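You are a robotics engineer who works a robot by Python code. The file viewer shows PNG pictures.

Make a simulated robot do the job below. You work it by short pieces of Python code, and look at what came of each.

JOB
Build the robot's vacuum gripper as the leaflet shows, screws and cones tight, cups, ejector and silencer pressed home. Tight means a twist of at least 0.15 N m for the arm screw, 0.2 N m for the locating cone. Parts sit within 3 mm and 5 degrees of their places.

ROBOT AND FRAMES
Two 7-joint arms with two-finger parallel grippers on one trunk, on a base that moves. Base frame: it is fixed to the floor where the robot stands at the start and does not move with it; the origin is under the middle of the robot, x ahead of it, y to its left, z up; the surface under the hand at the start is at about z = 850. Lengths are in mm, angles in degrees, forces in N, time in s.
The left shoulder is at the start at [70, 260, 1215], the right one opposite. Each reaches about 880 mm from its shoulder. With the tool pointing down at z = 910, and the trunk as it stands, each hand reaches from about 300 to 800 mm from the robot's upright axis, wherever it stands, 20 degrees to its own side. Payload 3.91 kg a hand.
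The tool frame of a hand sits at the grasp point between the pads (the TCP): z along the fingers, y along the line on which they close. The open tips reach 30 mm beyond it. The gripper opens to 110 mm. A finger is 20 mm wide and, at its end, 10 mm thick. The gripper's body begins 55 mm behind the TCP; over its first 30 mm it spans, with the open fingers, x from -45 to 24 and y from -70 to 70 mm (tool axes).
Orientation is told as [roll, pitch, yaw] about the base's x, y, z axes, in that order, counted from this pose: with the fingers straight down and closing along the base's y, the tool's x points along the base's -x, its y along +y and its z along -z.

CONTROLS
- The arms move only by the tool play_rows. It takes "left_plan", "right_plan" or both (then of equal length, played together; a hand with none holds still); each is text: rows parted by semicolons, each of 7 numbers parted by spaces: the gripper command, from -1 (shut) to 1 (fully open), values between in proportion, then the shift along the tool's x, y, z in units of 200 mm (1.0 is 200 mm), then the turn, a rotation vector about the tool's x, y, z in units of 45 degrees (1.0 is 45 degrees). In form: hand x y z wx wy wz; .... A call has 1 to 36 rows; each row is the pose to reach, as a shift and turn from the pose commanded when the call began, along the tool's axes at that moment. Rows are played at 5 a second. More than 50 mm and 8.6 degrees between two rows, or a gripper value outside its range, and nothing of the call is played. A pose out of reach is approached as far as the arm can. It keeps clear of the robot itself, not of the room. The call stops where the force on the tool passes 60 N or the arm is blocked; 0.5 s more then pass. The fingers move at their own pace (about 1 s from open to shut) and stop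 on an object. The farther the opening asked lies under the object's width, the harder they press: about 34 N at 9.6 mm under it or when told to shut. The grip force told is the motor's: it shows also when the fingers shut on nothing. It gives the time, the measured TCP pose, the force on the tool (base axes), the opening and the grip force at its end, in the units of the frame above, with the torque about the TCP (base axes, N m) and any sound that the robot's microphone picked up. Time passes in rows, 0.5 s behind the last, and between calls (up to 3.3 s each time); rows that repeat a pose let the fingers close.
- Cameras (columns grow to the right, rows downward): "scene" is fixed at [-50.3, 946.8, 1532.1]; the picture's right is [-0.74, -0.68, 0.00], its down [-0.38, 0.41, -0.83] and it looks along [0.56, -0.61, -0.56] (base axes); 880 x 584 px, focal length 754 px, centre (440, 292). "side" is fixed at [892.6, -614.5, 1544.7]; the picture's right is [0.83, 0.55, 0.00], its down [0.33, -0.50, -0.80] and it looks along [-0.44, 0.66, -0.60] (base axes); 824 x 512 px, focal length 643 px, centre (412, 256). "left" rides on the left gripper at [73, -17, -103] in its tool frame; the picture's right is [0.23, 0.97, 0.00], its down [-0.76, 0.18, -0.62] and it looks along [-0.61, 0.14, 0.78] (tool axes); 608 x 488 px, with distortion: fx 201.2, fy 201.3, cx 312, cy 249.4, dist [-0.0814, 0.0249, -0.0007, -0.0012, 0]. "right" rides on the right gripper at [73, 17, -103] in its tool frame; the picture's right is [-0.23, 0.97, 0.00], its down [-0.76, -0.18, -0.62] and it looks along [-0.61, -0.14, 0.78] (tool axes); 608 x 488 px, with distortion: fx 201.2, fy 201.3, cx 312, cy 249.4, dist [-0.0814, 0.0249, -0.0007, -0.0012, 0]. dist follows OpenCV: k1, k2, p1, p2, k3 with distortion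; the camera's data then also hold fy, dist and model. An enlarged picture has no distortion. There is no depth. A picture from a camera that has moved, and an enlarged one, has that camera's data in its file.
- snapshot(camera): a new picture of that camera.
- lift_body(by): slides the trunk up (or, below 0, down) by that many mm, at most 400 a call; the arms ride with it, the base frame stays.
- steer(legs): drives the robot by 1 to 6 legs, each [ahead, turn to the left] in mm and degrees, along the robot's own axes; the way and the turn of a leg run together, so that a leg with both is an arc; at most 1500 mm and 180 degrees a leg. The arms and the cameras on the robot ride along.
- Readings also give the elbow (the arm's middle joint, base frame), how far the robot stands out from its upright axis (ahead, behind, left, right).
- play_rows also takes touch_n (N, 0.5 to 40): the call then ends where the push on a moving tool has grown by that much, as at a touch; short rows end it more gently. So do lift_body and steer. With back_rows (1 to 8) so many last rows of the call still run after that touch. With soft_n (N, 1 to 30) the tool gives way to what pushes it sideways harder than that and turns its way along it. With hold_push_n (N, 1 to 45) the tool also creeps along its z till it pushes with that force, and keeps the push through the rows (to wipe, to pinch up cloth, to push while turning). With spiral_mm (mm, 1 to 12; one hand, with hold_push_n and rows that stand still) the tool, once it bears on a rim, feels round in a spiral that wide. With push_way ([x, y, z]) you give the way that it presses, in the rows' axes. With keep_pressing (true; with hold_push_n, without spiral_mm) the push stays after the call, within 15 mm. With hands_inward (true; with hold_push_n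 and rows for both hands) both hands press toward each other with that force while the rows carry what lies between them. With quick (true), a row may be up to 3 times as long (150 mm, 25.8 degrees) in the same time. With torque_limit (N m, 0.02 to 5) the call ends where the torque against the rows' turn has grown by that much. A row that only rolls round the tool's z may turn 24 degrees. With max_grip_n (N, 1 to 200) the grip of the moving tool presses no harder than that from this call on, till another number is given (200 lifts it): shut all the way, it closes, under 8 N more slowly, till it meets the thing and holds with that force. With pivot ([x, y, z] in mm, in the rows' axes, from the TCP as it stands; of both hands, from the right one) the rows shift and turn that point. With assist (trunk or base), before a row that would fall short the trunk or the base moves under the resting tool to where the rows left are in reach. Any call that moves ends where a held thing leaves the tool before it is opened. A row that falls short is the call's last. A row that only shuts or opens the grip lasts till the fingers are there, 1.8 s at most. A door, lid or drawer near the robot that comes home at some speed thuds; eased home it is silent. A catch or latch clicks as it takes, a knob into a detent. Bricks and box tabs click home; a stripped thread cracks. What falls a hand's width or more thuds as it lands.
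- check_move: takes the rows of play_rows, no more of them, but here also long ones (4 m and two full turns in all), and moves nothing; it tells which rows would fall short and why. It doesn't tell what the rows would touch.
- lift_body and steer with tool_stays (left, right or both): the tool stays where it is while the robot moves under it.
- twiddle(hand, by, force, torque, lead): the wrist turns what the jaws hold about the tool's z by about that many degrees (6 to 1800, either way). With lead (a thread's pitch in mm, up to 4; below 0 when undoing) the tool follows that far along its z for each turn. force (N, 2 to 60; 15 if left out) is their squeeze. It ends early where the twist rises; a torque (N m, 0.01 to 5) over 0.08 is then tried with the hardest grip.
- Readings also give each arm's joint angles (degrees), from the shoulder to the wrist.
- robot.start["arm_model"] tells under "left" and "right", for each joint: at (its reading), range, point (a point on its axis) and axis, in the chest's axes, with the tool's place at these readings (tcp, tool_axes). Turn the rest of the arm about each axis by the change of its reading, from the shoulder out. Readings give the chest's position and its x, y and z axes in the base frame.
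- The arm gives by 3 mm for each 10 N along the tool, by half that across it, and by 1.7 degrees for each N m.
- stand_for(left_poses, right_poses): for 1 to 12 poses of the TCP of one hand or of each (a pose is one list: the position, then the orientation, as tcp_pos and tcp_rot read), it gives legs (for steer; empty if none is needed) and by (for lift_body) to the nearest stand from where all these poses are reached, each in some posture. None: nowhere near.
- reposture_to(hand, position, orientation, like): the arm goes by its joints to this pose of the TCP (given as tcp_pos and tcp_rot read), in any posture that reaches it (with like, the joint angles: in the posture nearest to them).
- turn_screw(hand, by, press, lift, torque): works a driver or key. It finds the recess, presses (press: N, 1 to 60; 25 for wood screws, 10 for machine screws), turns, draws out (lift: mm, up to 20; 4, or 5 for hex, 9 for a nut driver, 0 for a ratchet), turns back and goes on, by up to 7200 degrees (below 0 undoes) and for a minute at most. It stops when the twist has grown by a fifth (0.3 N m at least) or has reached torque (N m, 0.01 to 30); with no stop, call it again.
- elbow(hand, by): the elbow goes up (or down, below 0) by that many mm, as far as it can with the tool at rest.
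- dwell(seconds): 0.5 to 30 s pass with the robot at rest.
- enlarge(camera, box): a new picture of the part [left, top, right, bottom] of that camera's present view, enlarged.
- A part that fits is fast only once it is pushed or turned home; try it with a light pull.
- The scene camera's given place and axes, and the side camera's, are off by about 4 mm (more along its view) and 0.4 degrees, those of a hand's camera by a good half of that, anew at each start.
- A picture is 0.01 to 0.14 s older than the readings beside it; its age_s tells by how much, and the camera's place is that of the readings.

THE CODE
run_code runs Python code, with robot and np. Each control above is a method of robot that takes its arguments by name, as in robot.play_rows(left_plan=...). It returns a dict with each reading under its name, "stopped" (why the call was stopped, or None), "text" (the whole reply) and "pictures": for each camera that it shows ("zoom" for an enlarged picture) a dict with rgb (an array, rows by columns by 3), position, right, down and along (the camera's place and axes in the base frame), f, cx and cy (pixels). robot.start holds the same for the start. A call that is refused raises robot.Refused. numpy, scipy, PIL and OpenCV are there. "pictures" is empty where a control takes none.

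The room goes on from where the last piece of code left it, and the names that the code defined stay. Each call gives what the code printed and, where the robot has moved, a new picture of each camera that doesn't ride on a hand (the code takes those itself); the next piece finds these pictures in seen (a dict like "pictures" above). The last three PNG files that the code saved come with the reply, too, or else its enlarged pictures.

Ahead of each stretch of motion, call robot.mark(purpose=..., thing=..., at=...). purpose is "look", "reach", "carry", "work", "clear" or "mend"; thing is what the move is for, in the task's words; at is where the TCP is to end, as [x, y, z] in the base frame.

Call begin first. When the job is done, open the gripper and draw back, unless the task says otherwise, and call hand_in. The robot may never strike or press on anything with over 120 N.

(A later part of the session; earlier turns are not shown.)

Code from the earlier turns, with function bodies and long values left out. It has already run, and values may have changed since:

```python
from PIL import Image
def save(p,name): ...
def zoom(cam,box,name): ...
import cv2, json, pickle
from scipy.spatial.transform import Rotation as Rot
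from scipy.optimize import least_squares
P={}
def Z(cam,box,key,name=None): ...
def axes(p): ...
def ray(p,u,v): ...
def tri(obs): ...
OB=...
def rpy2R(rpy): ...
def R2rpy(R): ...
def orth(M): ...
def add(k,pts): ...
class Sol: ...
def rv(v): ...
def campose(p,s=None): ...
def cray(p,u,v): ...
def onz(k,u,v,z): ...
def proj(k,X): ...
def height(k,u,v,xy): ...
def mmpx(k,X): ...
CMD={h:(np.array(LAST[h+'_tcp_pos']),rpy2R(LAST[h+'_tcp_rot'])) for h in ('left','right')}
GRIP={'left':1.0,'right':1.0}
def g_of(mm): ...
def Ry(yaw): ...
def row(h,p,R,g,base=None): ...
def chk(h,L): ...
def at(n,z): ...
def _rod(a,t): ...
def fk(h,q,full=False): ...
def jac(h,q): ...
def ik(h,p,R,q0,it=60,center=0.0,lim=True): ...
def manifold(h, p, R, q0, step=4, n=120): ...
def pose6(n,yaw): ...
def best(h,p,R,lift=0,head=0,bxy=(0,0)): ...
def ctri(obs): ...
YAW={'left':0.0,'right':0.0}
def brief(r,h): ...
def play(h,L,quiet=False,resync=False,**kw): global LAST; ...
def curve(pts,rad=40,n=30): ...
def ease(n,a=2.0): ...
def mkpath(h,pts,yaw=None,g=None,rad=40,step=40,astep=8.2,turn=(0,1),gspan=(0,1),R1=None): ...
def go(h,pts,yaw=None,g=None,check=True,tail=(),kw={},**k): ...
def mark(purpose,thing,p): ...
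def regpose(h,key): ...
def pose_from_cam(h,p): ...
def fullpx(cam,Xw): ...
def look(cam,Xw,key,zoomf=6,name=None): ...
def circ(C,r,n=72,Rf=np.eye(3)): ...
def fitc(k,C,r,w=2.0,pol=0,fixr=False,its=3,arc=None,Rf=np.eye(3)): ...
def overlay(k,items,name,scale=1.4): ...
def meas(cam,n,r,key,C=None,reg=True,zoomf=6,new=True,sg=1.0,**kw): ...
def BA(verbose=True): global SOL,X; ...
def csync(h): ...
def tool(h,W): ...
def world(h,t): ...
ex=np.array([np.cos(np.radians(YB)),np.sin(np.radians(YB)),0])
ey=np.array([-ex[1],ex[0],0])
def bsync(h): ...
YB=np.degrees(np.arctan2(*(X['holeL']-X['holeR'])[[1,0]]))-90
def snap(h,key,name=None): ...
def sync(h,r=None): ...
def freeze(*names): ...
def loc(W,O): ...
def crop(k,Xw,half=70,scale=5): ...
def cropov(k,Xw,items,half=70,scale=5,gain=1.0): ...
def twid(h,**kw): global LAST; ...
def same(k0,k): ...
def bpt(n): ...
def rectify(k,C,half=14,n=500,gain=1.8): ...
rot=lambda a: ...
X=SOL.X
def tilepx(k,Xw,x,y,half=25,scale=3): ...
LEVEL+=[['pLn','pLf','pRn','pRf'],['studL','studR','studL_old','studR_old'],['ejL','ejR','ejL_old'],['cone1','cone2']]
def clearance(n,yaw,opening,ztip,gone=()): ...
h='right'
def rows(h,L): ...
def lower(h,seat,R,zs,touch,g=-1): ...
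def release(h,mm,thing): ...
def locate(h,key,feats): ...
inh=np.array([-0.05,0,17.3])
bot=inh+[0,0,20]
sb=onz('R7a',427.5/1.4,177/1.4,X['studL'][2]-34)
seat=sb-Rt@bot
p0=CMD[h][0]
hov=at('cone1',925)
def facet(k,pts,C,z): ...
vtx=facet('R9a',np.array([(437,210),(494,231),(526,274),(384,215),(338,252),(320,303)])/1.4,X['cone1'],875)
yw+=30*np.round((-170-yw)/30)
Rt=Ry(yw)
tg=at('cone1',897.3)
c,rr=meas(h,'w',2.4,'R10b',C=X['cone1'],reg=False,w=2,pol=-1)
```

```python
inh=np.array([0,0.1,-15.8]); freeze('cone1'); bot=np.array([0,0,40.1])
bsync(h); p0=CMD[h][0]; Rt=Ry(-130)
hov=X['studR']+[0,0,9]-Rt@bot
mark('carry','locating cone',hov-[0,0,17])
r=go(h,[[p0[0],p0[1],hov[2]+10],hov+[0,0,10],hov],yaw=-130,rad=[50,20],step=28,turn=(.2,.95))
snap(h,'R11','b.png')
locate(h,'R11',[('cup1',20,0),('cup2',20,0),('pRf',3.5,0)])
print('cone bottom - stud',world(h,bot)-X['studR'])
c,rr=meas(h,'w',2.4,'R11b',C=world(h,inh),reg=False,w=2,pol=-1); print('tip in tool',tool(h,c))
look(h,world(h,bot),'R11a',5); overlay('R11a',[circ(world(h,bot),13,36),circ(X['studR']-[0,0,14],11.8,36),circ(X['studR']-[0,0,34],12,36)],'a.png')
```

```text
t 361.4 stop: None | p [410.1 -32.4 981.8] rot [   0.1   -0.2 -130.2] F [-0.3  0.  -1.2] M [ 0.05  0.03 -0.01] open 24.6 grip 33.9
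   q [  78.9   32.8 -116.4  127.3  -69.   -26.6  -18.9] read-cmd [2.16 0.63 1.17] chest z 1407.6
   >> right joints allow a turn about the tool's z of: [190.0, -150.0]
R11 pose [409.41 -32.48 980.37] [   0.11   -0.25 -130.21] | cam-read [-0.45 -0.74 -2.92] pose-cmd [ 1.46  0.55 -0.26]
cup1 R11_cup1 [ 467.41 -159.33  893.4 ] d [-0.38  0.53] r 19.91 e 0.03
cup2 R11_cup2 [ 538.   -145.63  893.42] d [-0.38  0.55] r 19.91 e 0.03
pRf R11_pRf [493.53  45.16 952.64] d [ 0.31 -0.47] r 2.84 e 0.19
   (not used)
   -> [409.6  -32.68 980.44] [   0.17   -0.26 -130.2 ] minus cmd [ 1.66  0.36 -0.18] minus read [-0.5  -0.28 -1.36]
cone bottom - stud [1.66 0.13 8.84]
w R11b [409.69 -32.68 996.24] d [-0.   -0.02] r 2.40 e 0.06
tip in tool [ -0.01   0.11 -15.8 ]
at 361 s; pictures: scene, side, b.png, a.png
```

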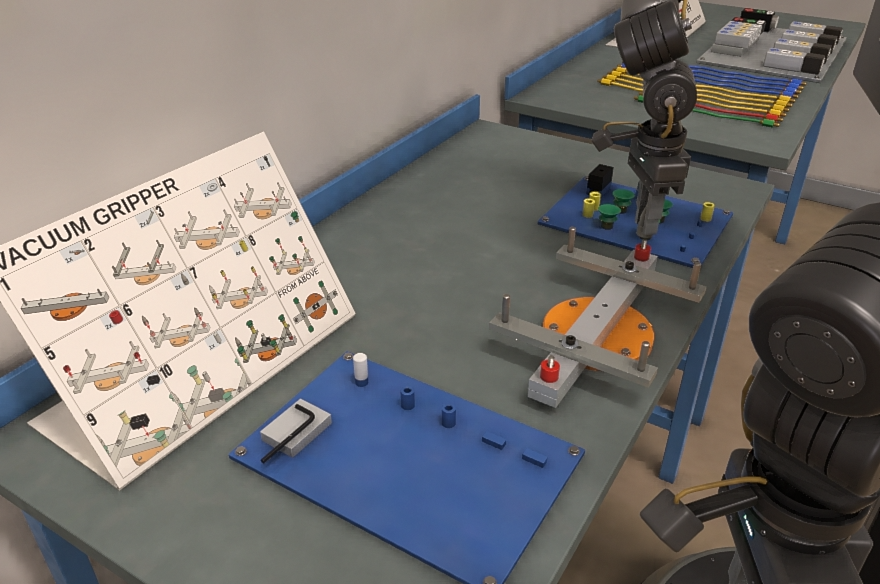

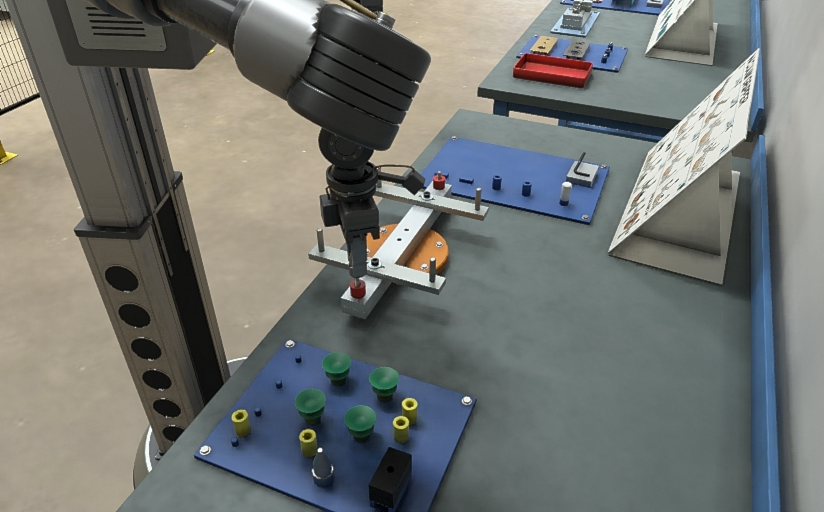

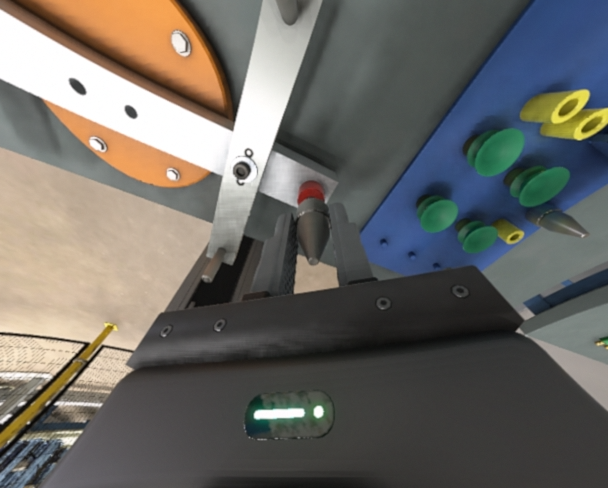

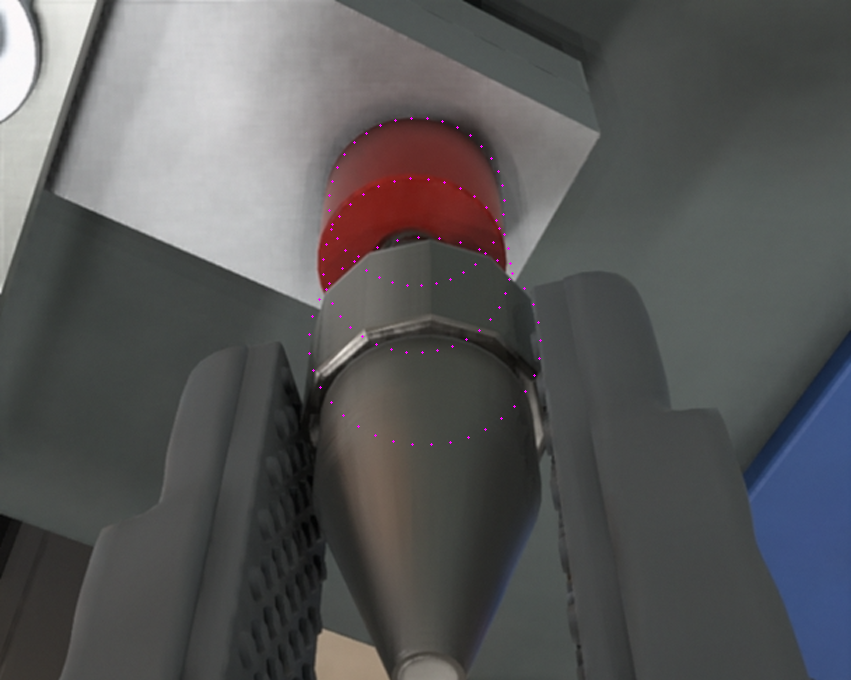

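```python
locate(h,'R11',[('ejR',4.35,1),('ejL',4.35,1)])
print('cone bottom - stud',world(h,bot)-X['studR'])
bsync(h); ent=X['studR']-Rt@bot
mark('carry','locating cone',ent-[0,0,8])
r=lower(h,ent,Rt,(5,2,0,-2,-4,-6,-8,-10,-12,-14),4)
snap(h,'R12')
locate(h,'R12',[('ejR',4.35,1),('ejL',4.35,1),('cup1',20,0),('cup2',20,0)])
print('cone bottom - stud',world(h,bot)-X['studR'])
look(h,world(h,bot),'R12a',5); overlay('R12a',[circ(world(h,bot),13,36),circ(X['studR']-[0,0,14],11.8,36),circ(X['studR']-[0,0,34],12,36)],'a.png')
```

```text
ejR R11_ejR [379.   120.02 897.5 ] d [-0.27 -0.13] r 4.46 e 0.02
ejL R11_ejL [373.08 151.38 897.46] d [-0.3  -0.18] r 4.45 e 0.02
   -> [409.72 -32.64 980.45] [   0.16   -0.25 -130.25] minus cmd [ 1.78  0.4  -0.18] minus read [-0.38 -0.24 -1.35]
cone bottom - stud [1.79 0.18 8.84]
t 363.7 stop: stopped in row 9 (right hand): the force on the tool changed by as much as was asked; the commanded pose now lies on the row's line, as far along as the tool got | p [407.5 -32.6 964.1] rot [   0.1    0.1 -130. ] F [-0.1  0.3 -2.7] M [0.01 0.   0.01] open 24.6 grip 34.0
   q [  76.2   32.8 -116.6  125.1  -67.4  -28.8  -21.7] read-cmd [-0.41  0.43  6.49] chest z 1407.6
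   >> right joints allow a turn about the tool's z of: [190.0, -150.0]
   >> stopped in row 9 (right hand): the force on the tool changed by as much as was asked; the commanded pose now lies on the row's line, as far along as the tool got
R12 pose [407.27 -32.62 962.91] [   0.07    0.07 -130.03] | cam-read [ 1.1  -0.54 -2.11] pose-cmd [ 0.57 -0.22 -0.39]
ejR R12_ejR [378.97 120.49 897.5 ] d [-0.29  0.34] r 4.47 e 0.02
ejL R12_ejL [373.14 151.93 897.46] d [-0.23  0.38] r 4.47 e 0.01
cup1 R12_cup1 [ 467.75 -160.07  893.36] d [ 0.01 -0.22] r 19.99 e 0.04
cup2 R12_cup2 [ 538.6  -146.46  893.39] d [ 0.22 -0.27] r 20.01 e 0.04
   -> [407.32 -32.7  962.61] [   0.05    0.05 -130.05] minus cmd [ 0.62 -0.3  -0.69] minus read [-0.18 -0.1  -1.49]
cone bottom - stud [-0.53  0.32 -9.01]
at 364 s; pictures: scene, side, a.png
```

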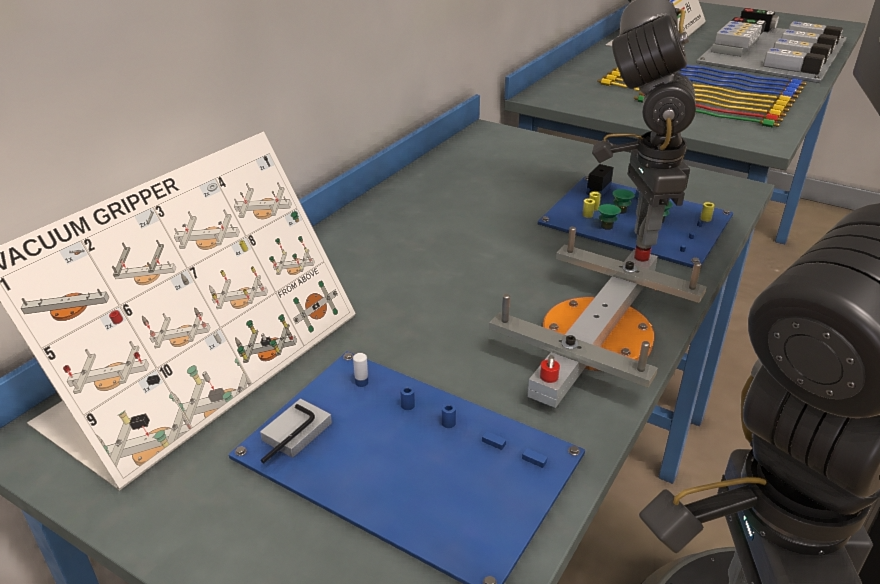

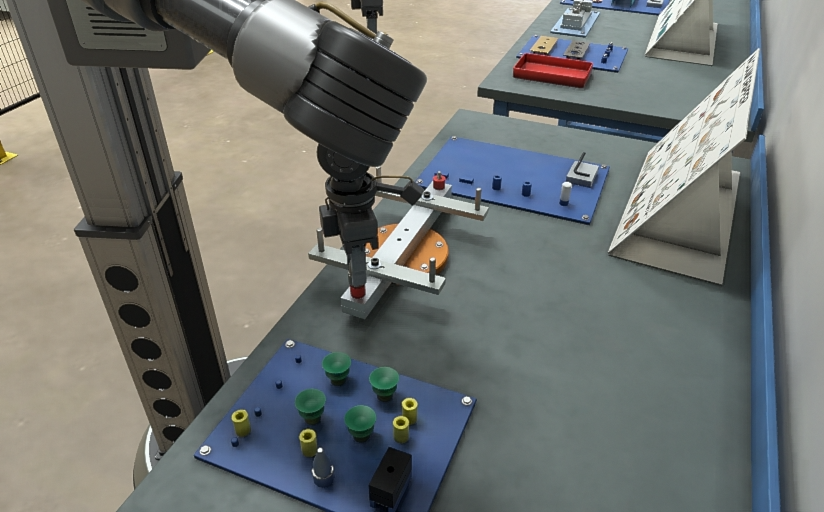

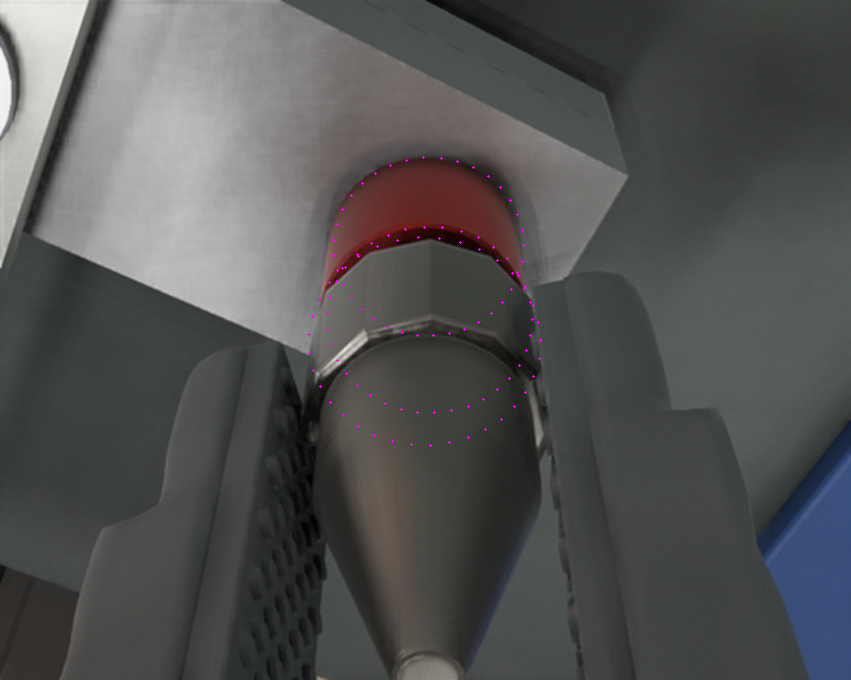

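```python
mark('work','locating cone',CMD[h][0]-[0,0,5])
r=twid(h,by=1800,force=15,torque=0.32,lead=1.25)
snap(h,'R13')
def conecheck(st):
    C=X[st]+[0,0,14]
    look('scene',C,'sceneB',6);look('side',C,'sideB',6)
    it=[circ(X[st]+[0,0,42],2.4,12),circ(X[st]-[0,0,14],12,36),circ(X[st]-[0,0,34],12,36)]
    Image.fromarray(np.hstack([cropov(k,C,it,150,2,1.3) for k in ('sceneB','sideB')])).save('b.png')
conecheck('studR')
look(h,X['studR'],'R13a',4.5); overlay('R13a',[circ(X['studR']+[0,0,42],2.4,12),circ(X['studR']-[0,0,14],11.8,36),circ(X['studR']-[0,0,34],12,36)],'a.png')
```

```text
t 422.8 stop: None | p [407.1 -32.3 958.8] rot [-0.7  0.5 59.5] F [-0.3  0.4  0.1] M [ 0.   -0.01  0.01] open 39.0 grip 0.1
   q [ 63.   35.2 -97.4 123.2 -83.6 -30.9 147.3] read-cmd [ 0.4  0.1 -4.5] chest z 1409.3
   >> fingers rolled: 1070.0
   >> strokes: 7
R13 pose [406.92 -32.07 958.02] [-0.62  0.57 59.48] | cam-read [ 1.25  0.3  -0.73] pose-cmd [0.62 0.03 0.02]
at 423 s; pictures: scene, side, b.png, a.png
```

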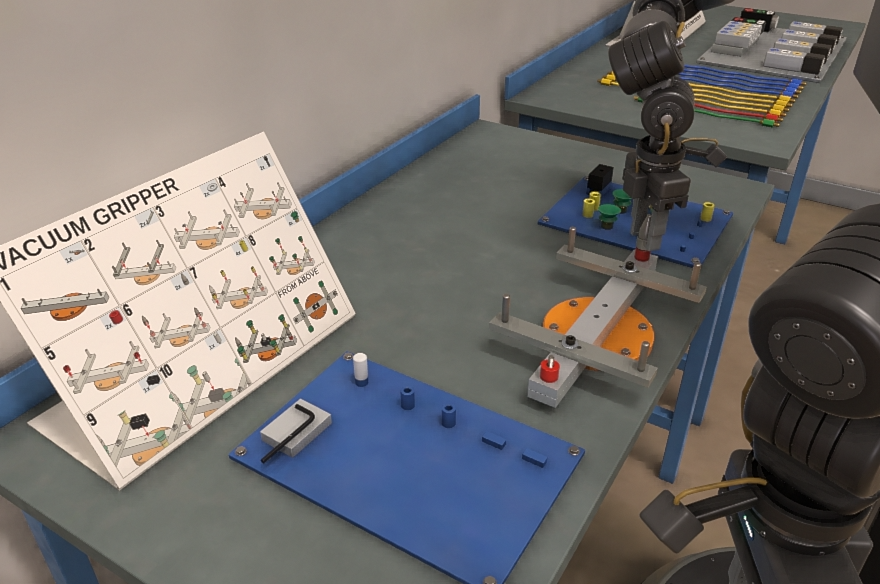

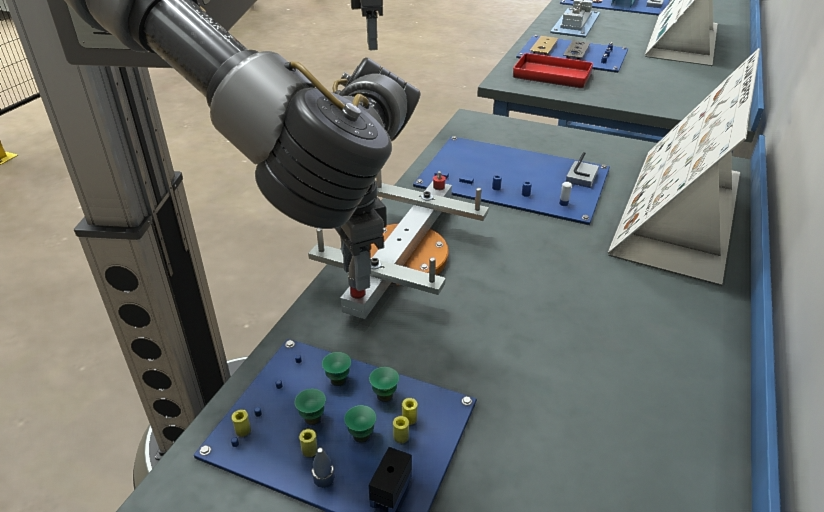

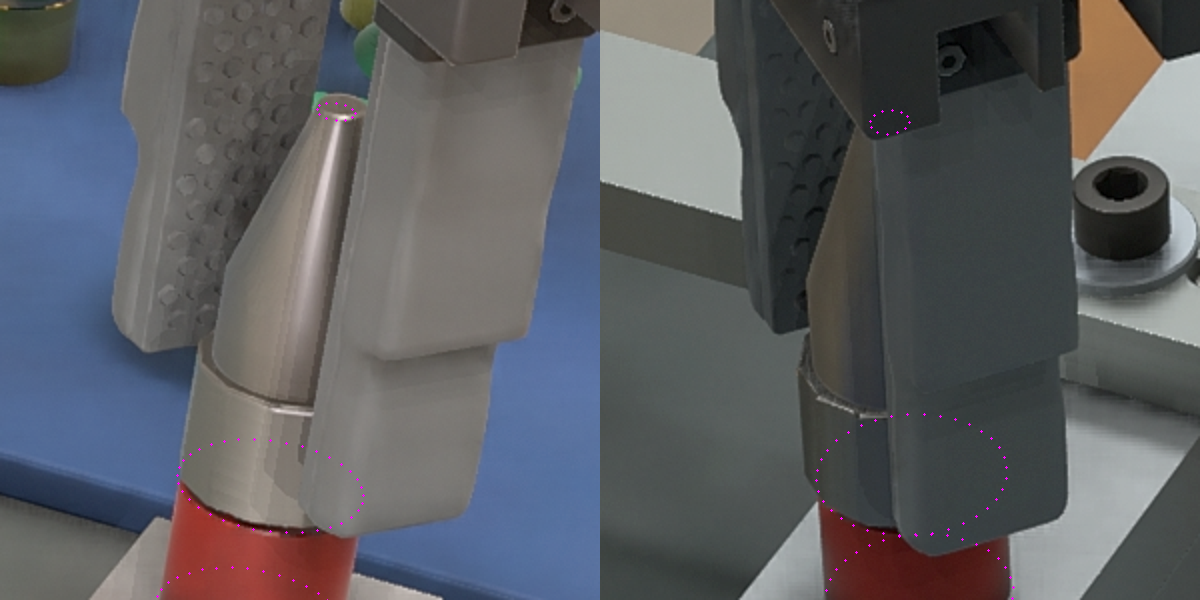

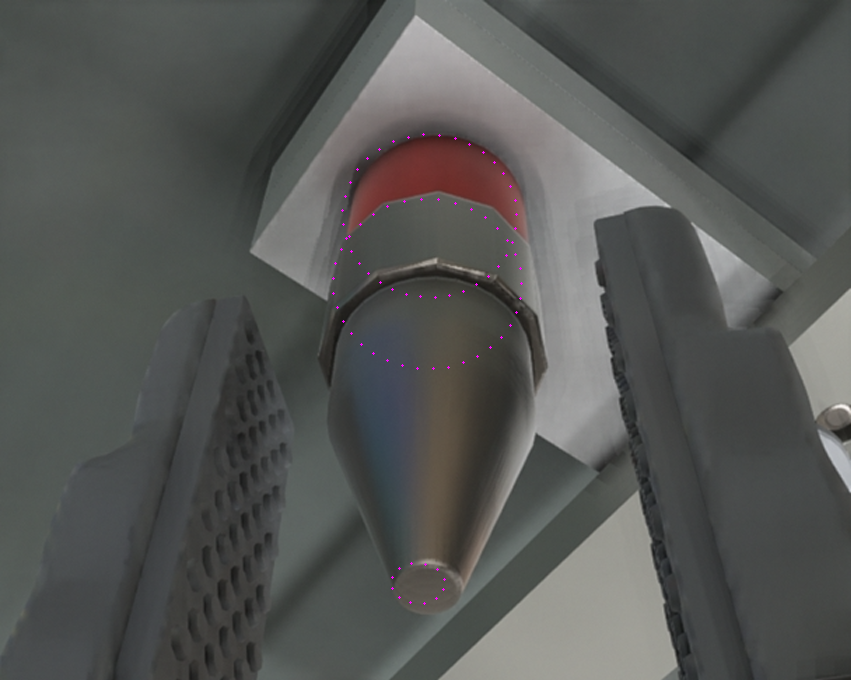

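```python
YAW[h]=59.5-360
locate(h,'R13',[('ejR',4.35,1),('ejL',4.35,1),('cup1',20,0),('cup2',20,0)])
bsync(h); tg=np.r_[X['studR'][:2],CMD[h][0][2]-1]; print(tg,CMD[h][0])
mark('work','locating cone',tg)
def backstroke(h,tg,deg):
    p0,Rc=CMD[h]; y0=YAW[h]; y0=R2rpy(Rc)[2]+360*np.round((y0-R2rpy(Rc)[2])/360); g=GRIP[h]
    # first row centres and rights the hand, the others only roll
    L=[(tg,Ry(y0+8),g)]; n=int(np.ceil((deg-8)/20))
    L+=[(tg,Ry(y0+8+(deg-8)*(i+1)/n),g) for i in range(n)]
    r=play(h,L); YAW[h]=y0+deg; return r
r=backstroke(h,tg,180)
snap(h,'R14'); locate(h,'R14',[('ejR',4.35,1),('ejL',4.35,1),('cup1',20,0),('cup2',20,0)])
print('stud in tool',tool(h,X['studR']))
```

```text
ejR R13_ejR [378.32 118.33 897.53] d [-0.92 -1.84] r 5.25 e 0.23
   (not used)
ejL R13_ejL [372.25 150.43 897.48] d [-1.12 -1.13] r 4.10 e 0.23
   (not used)
cup1 R13_cup1 [ 467.34 -160.13  893.38] d [-0.39 -0.29] r 19.98 e 0.03
cup2 R13_cup2 [ 538.22 -146.57  893.42] d [-0.18 -0.38] r 19.98 e 0.03
   -> [407.11 -31.95 957.99] [-0.6   0.57 59.53] minus cmd [ 0.81  0.15 -0.01] minus read [ 0.01  0.35 -0.81]
[407.85 -33.03 956.99] [407.11 -31.95 957.99]
t 425.4 stop: None | p [407.7 -32.8 958.3] rot [  -0.1   -0.2 -119.9] F [0.1 0.8 0.7] M [0.02 0.01 0.02] open 39.0 grip 0.0
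   q [  75.8   32.6 -117.5  123.9  -66.2  -29.   -32.9] read-cmd [-0.15  0.23  1.31] chest z 1408.9
   >> right joints allow a turn about the tool's z of: [200.0, -140.0]
R14 pose [407.06 -32.31 957.01] [  -0.02   -0.14 -119.99] | cam-read [-0.26  1.16 -2.42] pose-cmd [-0.79  0.72  0.02]
ejR R14_ejR [378.07 120.85 897.49] d [-1.13  0.7 ] r 4.49 e 0.02
ejL R14_ejL [372.21 152.35 897.44] d [-1.11  0.8 ] r 4.46 e 0.02
cup1 R14_cup1 [ 467.12 -159.85  893.33] d [-0.55  0.01] r 20.01 e 0.04
cup2 R14_cup2 [ 537.9  -145.97  893.38] d [-0.47  0.25] r 19.97 e 0.04
   -> [407.6  -32.56 956.62] [   0.05   -0.14 -120.03] minus cmd [-0.25  0.47 -0.38] minus read [-0.1   0.24 -1.68]
stud in tool [-0.24  0.38 25.13]
at 425 s; pictures: scene, side, 504_zoom.png, 505_zoom.png, 506_zoom.png
```

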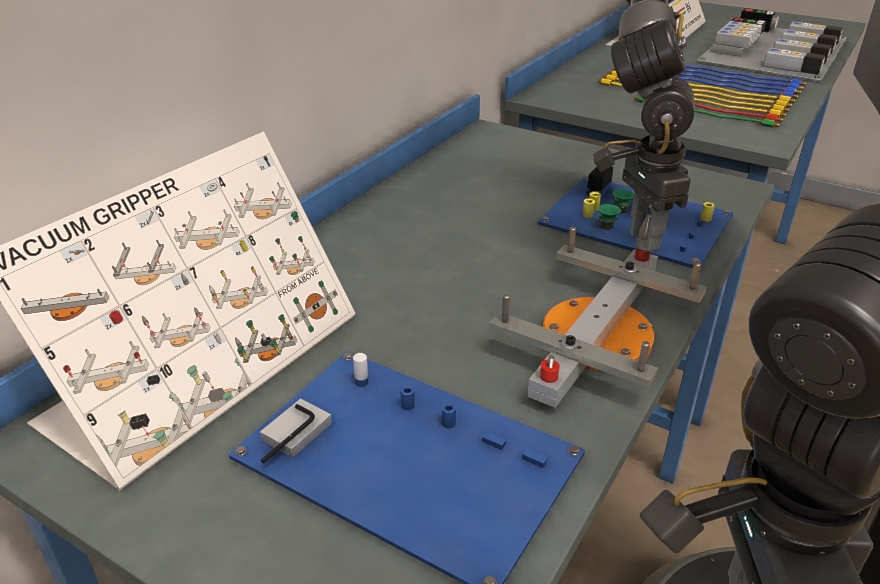

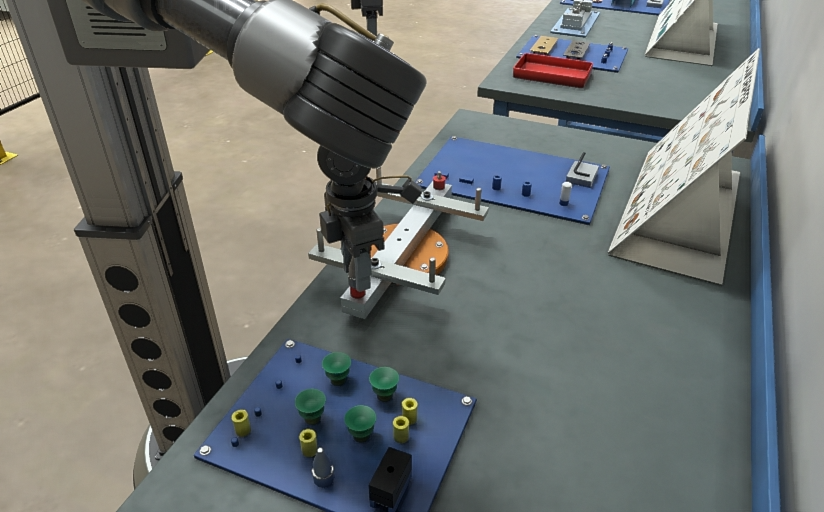

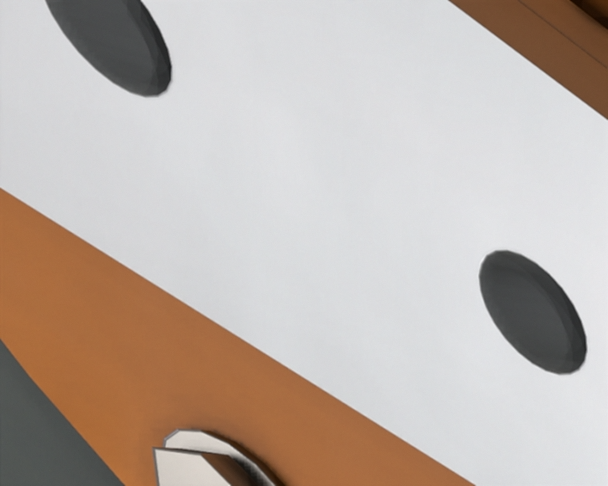

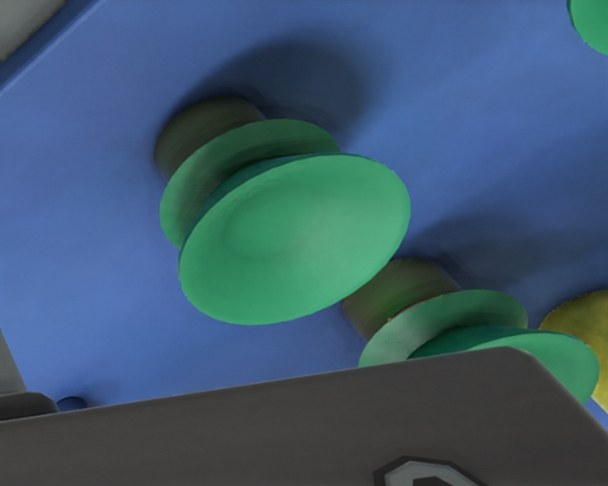

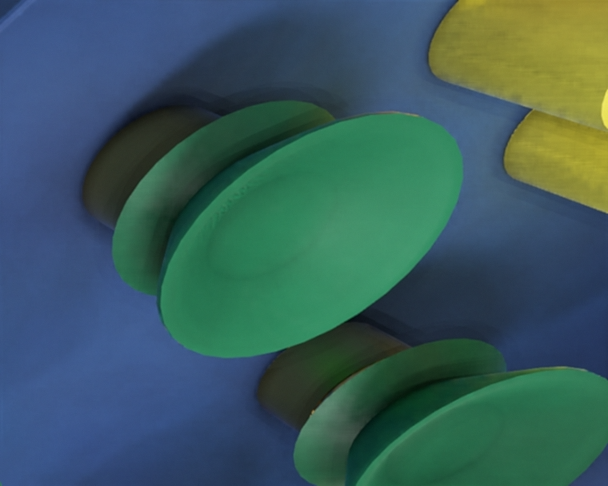

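```python
mark('work','locating cone',CMD[h][0]-[0,0,1])
r=twid(h,by=720,force=15,torque=0.32,lead=1.25)
snap(h,'R15'); conecheck('studR')
```

```text
t 467.6 stop: None | p [407.  -33.5 954. ] rot [ 0.  -0.1 59.4] F [-0.1  0.4 -0.9] M [-0.02  0.01 -0.01] open 39.8 grip 0.1
   q [ 61.4  36.2 -95.7 123.4 -83.5 -31.9 146.2] read-cmd [-0.85 -0.47 -2.99] chest z 1407.7
   >> fingers rolled: 720.0
   >> strokes: 5
R15 pose [406.18 -33.26 953.07] [-0.01 -0.12 59.38] | cam-read [-0.85  0.33 -1.24] pose-cmd [-0.02  0.04 -0.13]
at 468 s; pictures: scene, side, b.png
```

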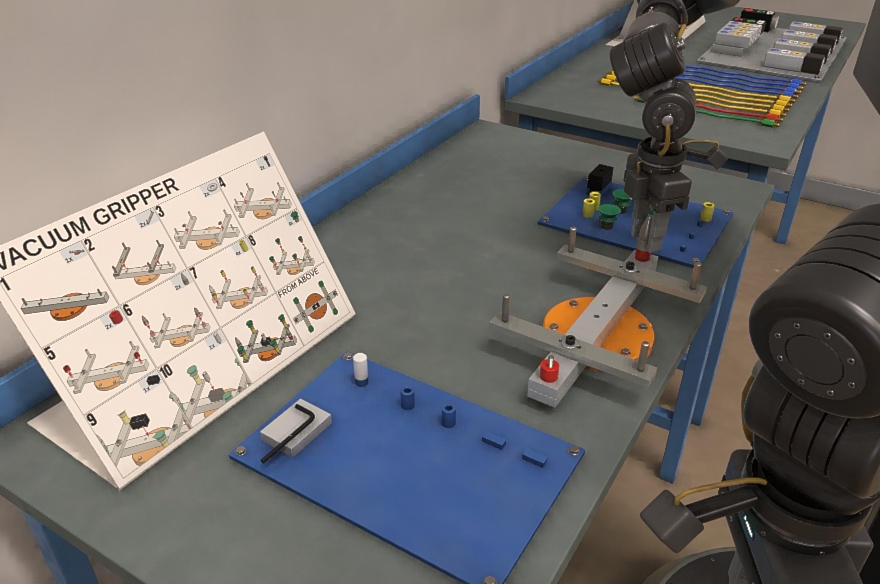

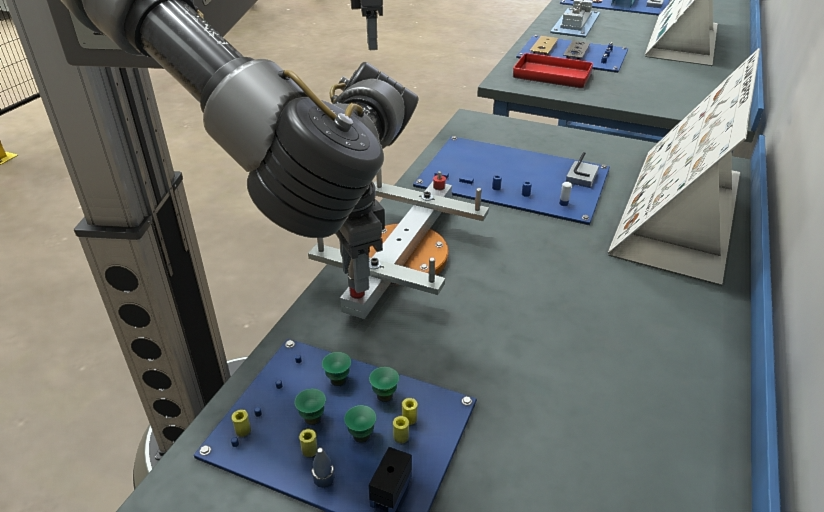

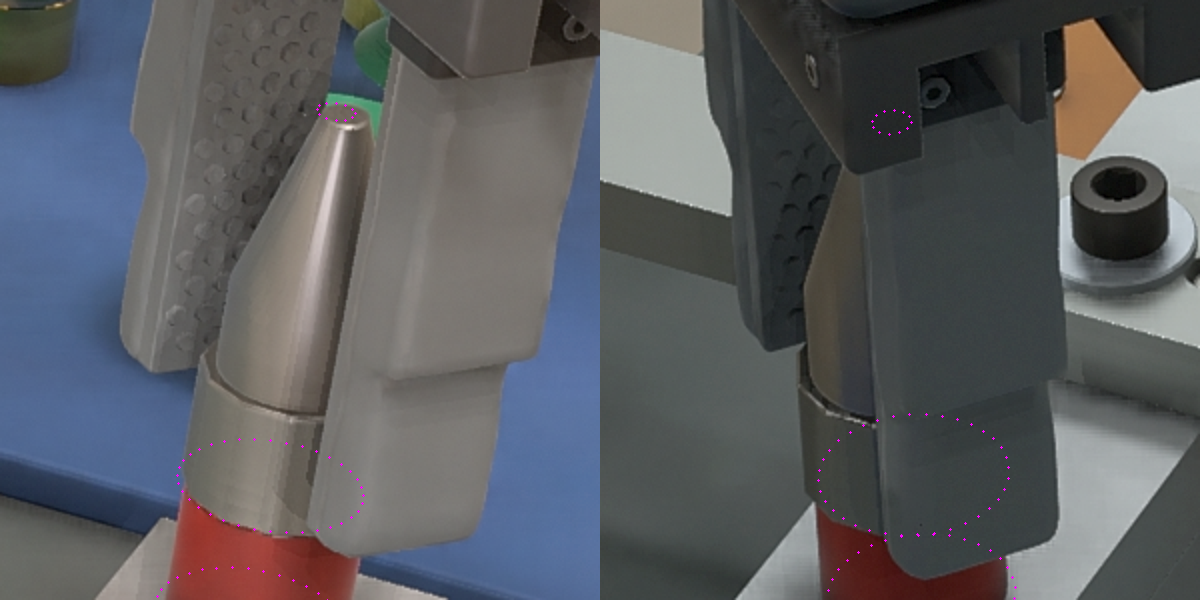

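```python
YAW[h]=59.4-360
locate(h,'R15',[('cup1',20,0),('cup2',20,0),('cup4',20,0),('yel4',10,0)])
c,rr=meas(h,'w',2.4,'R15b',C=X['studR']+[0,0,42],reg=False,w=2,pol=0); print('tip in tool',tool(h,c))
look(h,X['studR'],'R15a',4.5); overlay('R15a',[circ(c,2.4,12),circ(c-[0,0,38],13,36),circ(c-[0,0,76],12,36)],'a.png')
def beamcheck():
    for n,rr,pol in (('ejL',4.35,1),('ejR',4.35,1),('studL',2.7,0),('pLn',3.6,0),('pLf',3.6,0),('pRn',3.6,0),('pRf',3.6,0)):
        for cam in ('side','scene'):
            look(cam,X[n],'tmp',6)
            k0=f'M_{cam}_{n}'
            a=P[k0]['rgb'].astype(np.float32).mean(2); b=P['tmp']['rgb'].astype(np.float32).mean(2)
            u,v=[o[1:3] for o in OB[n] if o[0]==k0][0] if n in OB and any(o[0]==k0 for o in OB[n]) else (None,None)
            if u is None: continue
            iu,iv=int(round(u)),int(round(v)); t=a[iv-14:iv+22,iu-18:iu+19]
            u1,v1=proj('tmp',X[n]); ju,jv=int(round(u1)),int(round(v1)); s=b[jv-14-20:jv+22+20,ju-18-20:ju+19+20]
            m=cv2.matchTemplate(s,t,cv2.TM_CCOEFF_NORMED); mm=cv2.resize(m,None,fx=8,fy=8,interpolation=cv2.INTER_CUBIC); _,mx,_,l=cv2.minMaxLoc(mm)
            du,dv=(l[0]+.5)/8-.5-20,(l[1]+.5)/8-.5-20
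            d=onz('tmp',ju+du+u-iu,jv+dv+v-iv,X[n][2])-onz(k0,u,v,X[n][2]); print(n,cam,'shift',d[:2],'match %.2f'%mx)
beamcheck()
```

```text
cup1 R15_cup1 [ 466.68 -159.04  893.33] d [-0.94  0.81] r 19.74 e 0.03
cup2 R15_cup2 [ 536.61 -145.46  893.38] d [-1.7   0.75] r 19.74 e 0.04
cup4 R15_cup4 [ 550.16 -215.42  893.36] d [-1.71  1.36] r 19.73 e 0.05
yel4 R15_yel4 [ 586.36 -158.94  887.06] d [-2.13  0.79] r 9.93 e 0.06
   -> [406.3  -33.48 953.61] [-0.16 -0.11 59.39] minus cmd [ 0.1  -0.18  0.41] minus read [-0.7   0.02 -0.39]
w R15b [406.05 -33.87 973.48] d [-1.74 -0.87] r 2.97 e 0.03
tip in tool [  0.42  -0.04 -19.87]
ejL side shift [-0.09 -0.18] match 1.00
ejL scene shift [-0.19 -0.16] match 1.00
ejR side shift [-0.27 -0.23] match 1.00
ejR scene shift [-0.28 -0.23] match 1.00
studL side shift [0.66 0.05] match 0.96
studL scene shift [ 0.69 -0.07] match 0.97
pLn side shift [-12.53   6.8 ] match 0.37
pLn scene shift [0.34 0.5 ] match 0.98
pLf side shift [ 0.46 -0.56] match 0.99
pLf scene shift [ 0.47 -0.67] match 0.98
pRn side shift [-10.07   5.31] match 0.12
pRn scene shift [-0.88  0.28] match 0.95
pRf side shift [-0.74 -0.77] match 0.98
pRf scene shift [-0.66 -0.79] match 0.95
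at 468 s; pictures: a.png
```

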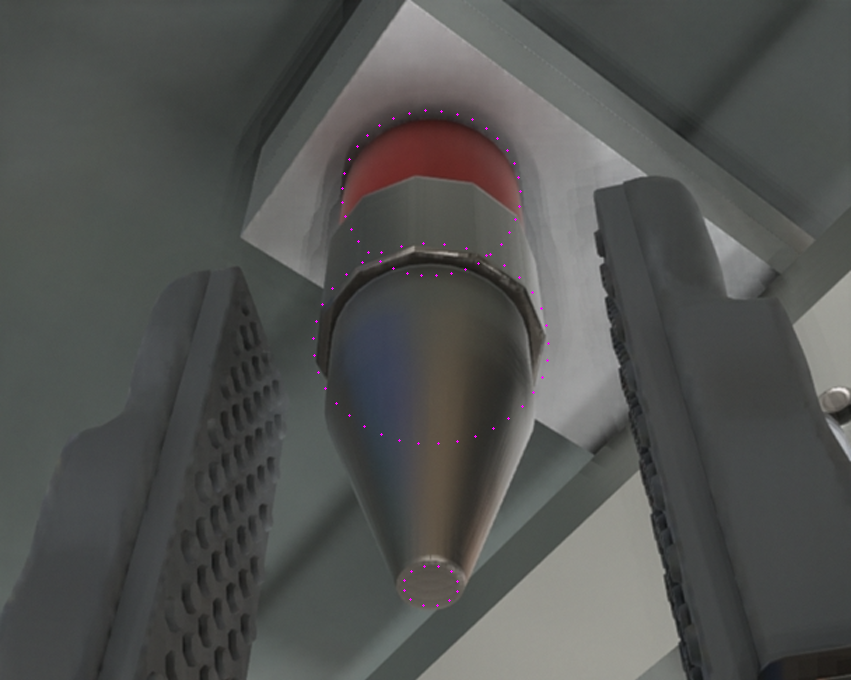

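```python
BN=('ejL','ejR','studL','studR','pLn','pLf','pRn','pRf')
REF={n:{cam:[o[1:3] for o in OB[n] if o[0]==f'M_{cam}_{n}'][0] for cam in ('side','scene')} for n in BN}
XREF={n:X[n].copy() for n in BN}; BC1=np.mean([XREF[n] for n in BN[4:]],0)
NB=[0]
def rebeam(skip=(),apply=True):
    global YB,ex,ey
    A=[];b=[];rep=[]
    for n in BN:
        if n in skip: continue
        for cam in ('side','scene'):
            k0=f'M_{cam}_{n}'; same(k0,'tmp'); u,v=REF[n][cam]; iu,iv=int(round(u)),int(round(v))
            a=P[k0]['rgb'].astype(np.float32).mean(2); c=P['tmp']['rgb'].astype(np.float32).mean(2)
            m=cv2.matchTemplate(c[iv-39:iv+47,iu-43:iu+44],a[iv-14:iv+22,iu-18:iu+19],cv2.TM_CCOEFF_NORMED); mm=cv2.resize(m,None,fx=8,fy=8,interpolation=cv2.INTER_CUBIC); _,mx,_,l=cv2.minMaxLoc(mm)
            if mx<0.9: continue
            d=onz('tmp',u+(l[0]+.5)/8-25.5,v+(l[1]+.5)/8-25.5,XREF[n][2])-onz(k0,u,v,XREF[n][2]); q=XREF[n]-BC1
            A+=[[1,0,-q[1]],[0,1,q[0]]]; b+=[d[0],d[1]]; rep.append(n+cam[:2])
    A=np.array(A);b=np.array(b); o=least_squares(lambda x:A@x-b,[0,0,0],loss='cauchy',f_scale=.15); x=o.x
    print('beam shift',x[:2],'turn %.2f'%np.degrees(x[2]),'res %.2f'%np.abs(o.fun).max(),rep)
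    if apply:
        freeze(*BN); NB[0]+=1
        for n in BN:
            W=BC1+Rot.from_euler('z',x[2]).apply(XREF[n]-BC1)+[x[0],x[1],0]; SOL.X[n]=W
            OB[n]=[(f'M_{cam}_{n}',*(np.array(REF[n][cam])+proj(f'M_{cam}_{n}',W)-proj(f'M_{cam}_{n}',XREF[n])),0.5) for cam in ('side','scene')]
        LEVEL.extend([['pLn','pLf','pRn','pRf','pLf_old'],['studL','studR','studL_old'],['ejL','ejR','ejL_old']])
        BA(False)
        YB=np.degrees(np.arctan2(*(X['studL']-X['studR'])[[1,0]]))-90; ex=np.array([np.cos(np.radians(YB)),np.sin(np.radians(YB)),0]); ey=np.array([-ex[1],ex[0],0])
        print('YB',YB,X['studR'],X['studL'])
for n in ('ejL','ejR'): OB[n]=[o for o in OB[n] if not o[0].startswith('R14')]
rebeam()
vtx=facet('R15a',np.array([(415,247),(472,256),(518,290),(362,269),(325,315)])/1.4,X['studR'],935)
yw=vtx+15; yw+=30*np.round((-200-yw)/30); print(yw,'stud in tool',tool(h,X['studR']))
bsync(h); tg=np.r_[X['studR'][:2],953.6]
mark('work','locating cone',tg)
y0=R2rpy(CMD[h][1])[2]-360
r=backstroke(h,tg,yw-y0)
r=play(h,[(tg,Ry(yw),-1)]+[(tg,Ry(yw-6*(i+1)),-1) for i in range(14)],torque_limit=0.3)
YAW[h]=r['right_tcp_rot'][2]-360*(r['right_tcp_rot'][2]>0); print('turned',yw-YAW[h])
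```

```text
beam shift [-0.22 -0.18] turn -0.31 res 0.07 ['ejLsi', 'ejLsc', 'ejRsi', 'ejRsc', 'studLsi', 'studLsc', 'pLnsc', 'pLfsi', 'pLfsc', 'pRnsc', 'pRfsi', 'pRfsc']
YB 10.247094074556756 [406.73 -33.3  931.46] [345.64 304.62 931.49]
[-127.1 -154.1  176.4  -99.5  -66.9] vertex at -6.219806403445207
-201.2198064034452 stud in tool [-0.32 -0.22 22.14]
t 469.2 stop: None | p [406.9 -32.1 956.5] rot [  0.1   0.  159. ] F [-1.3  0.7  0.9] M [-0.01  0.02  0.01] open 39.8 grip 0.1
   q [  74.2   33.2 -115.1  124.   -68.2  -29.5   48. ] read-cmd [0.17 1.2  2.9 ] chest z 1407.4
   >> right joints allow a turn about the tool's z of: [120.0, -220.0]
t 470.7 stop: stopped in row 3 (right hand): the torque grew by the amount asked; the commanded pose is now the measured one | p [406.7 -32.4 956.2] rot [  0.1   0.  157.1] F [-1.4 -0.2  0.2] M [-0.01 -0.03 -0.24] open 24.7 grip 34.3
   q [  73.9   33.2 -114.7  124.   -68.7  -29.5   50.1] read-cmd [-0.03  0.9   2.6 ] chest z 1407.5
   >> right joints allow a turn about the tool's z of: [120.0, -220.0]
   >> stopped in row 3 (right hand): the torque grew by the amount asked; the commanded pose is now the measured one
turned 1.6801935965548012
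at 471 s; pictures: scene, side, 546_zoom.png, 547_zoom.png, 548_zoom.png
```

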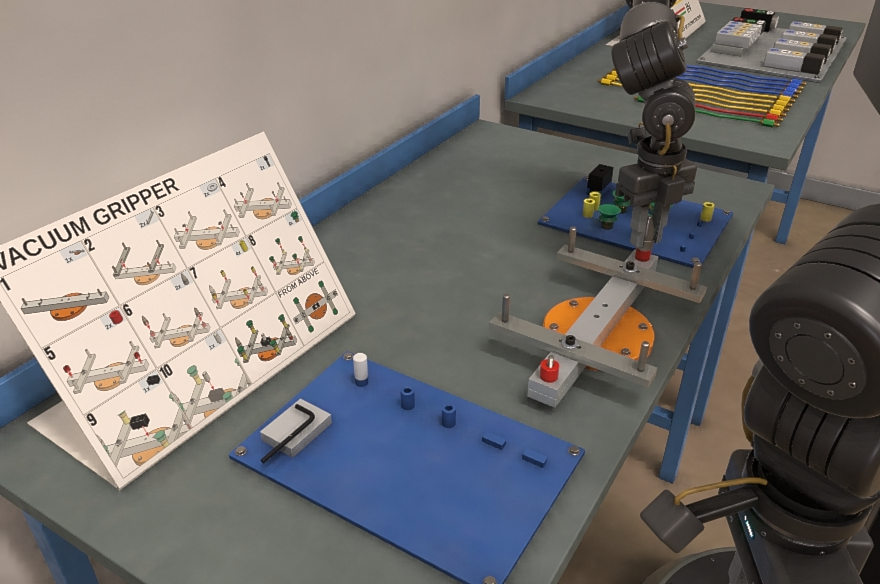

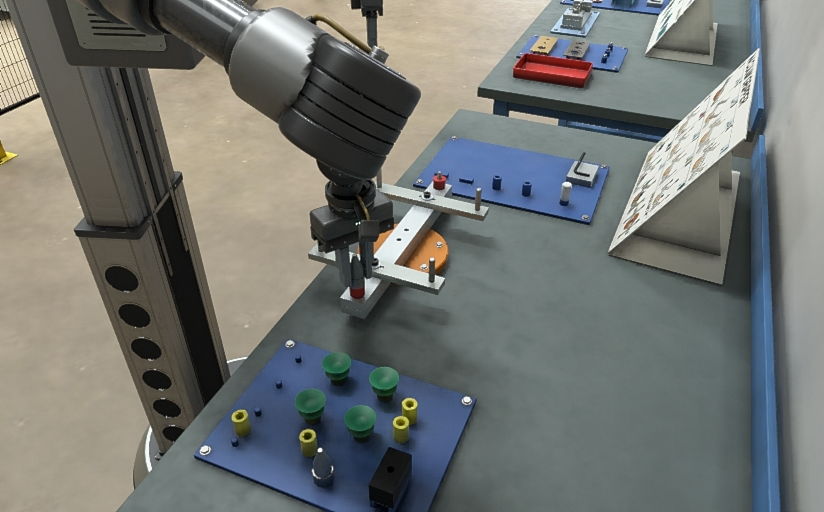

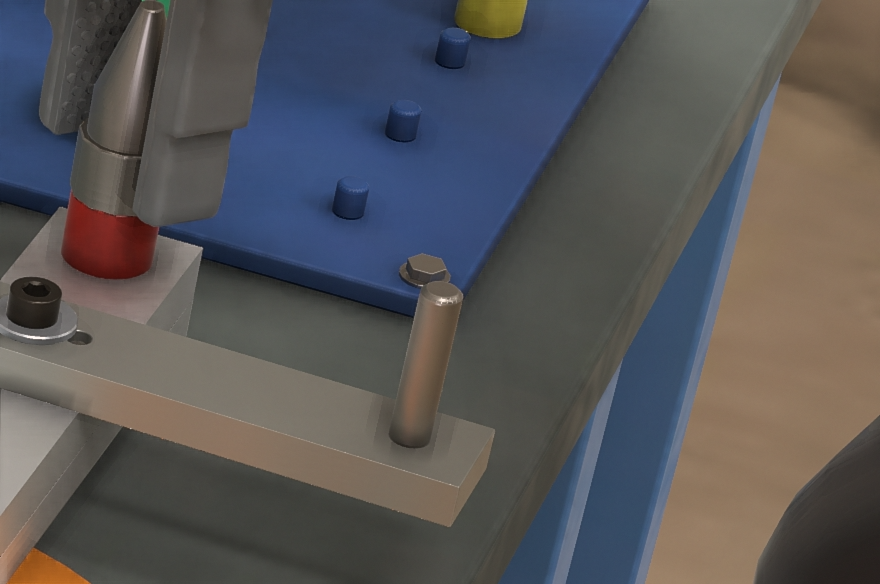

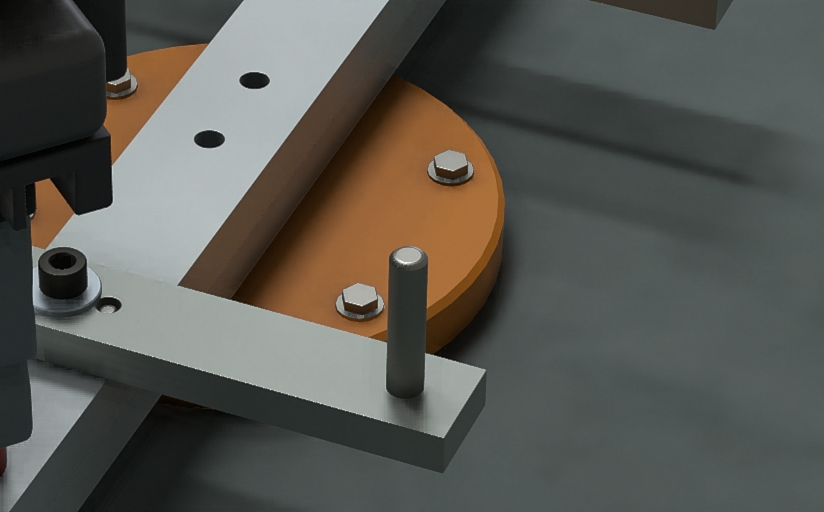

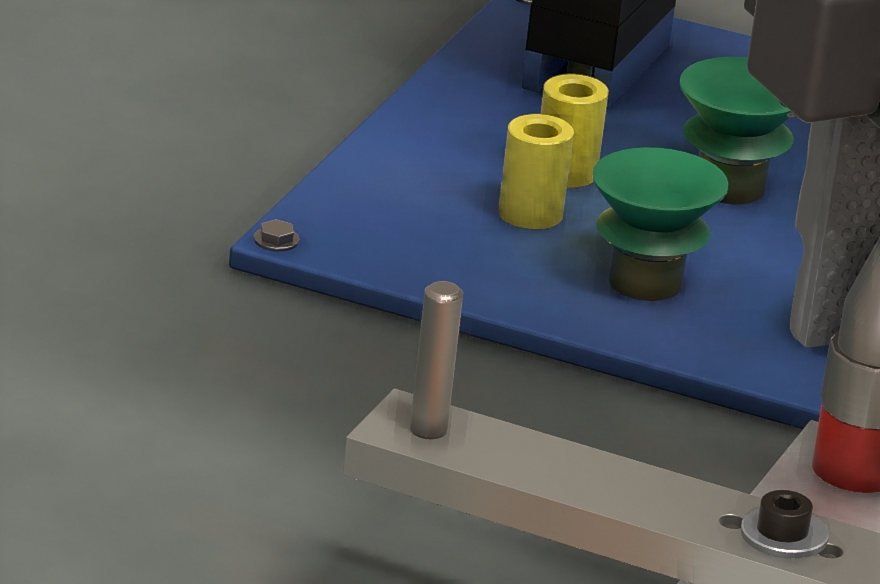

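```python
p0,Rc=CMD[h]; mark('work','locating cone',p0)
rot=lambda a:Rot.from_euler('z',-a,degrees=True).as_matrix()@Rc
r=play(h,[(p0,rot(a),-1) for a in (3,6)])
```

```text
t 471.4 stop: None | p [406.4 -32.2 956.2] rot [  0.1   0.  152.4] F [-0.3 -1.2  0.1] M [-0.02  0.02  0.48] open 24.8 grip 33.6
   q [  73.7   33.2 -114.3  124.   -69.   -29.6   54.9] read-cmd [ 0.5 -0.   0.8] chest z 1407.5
   >> right joints allow a turn about the tool's z of: [110.0, -230.0]
at 471 s; pictures: scene, side
```

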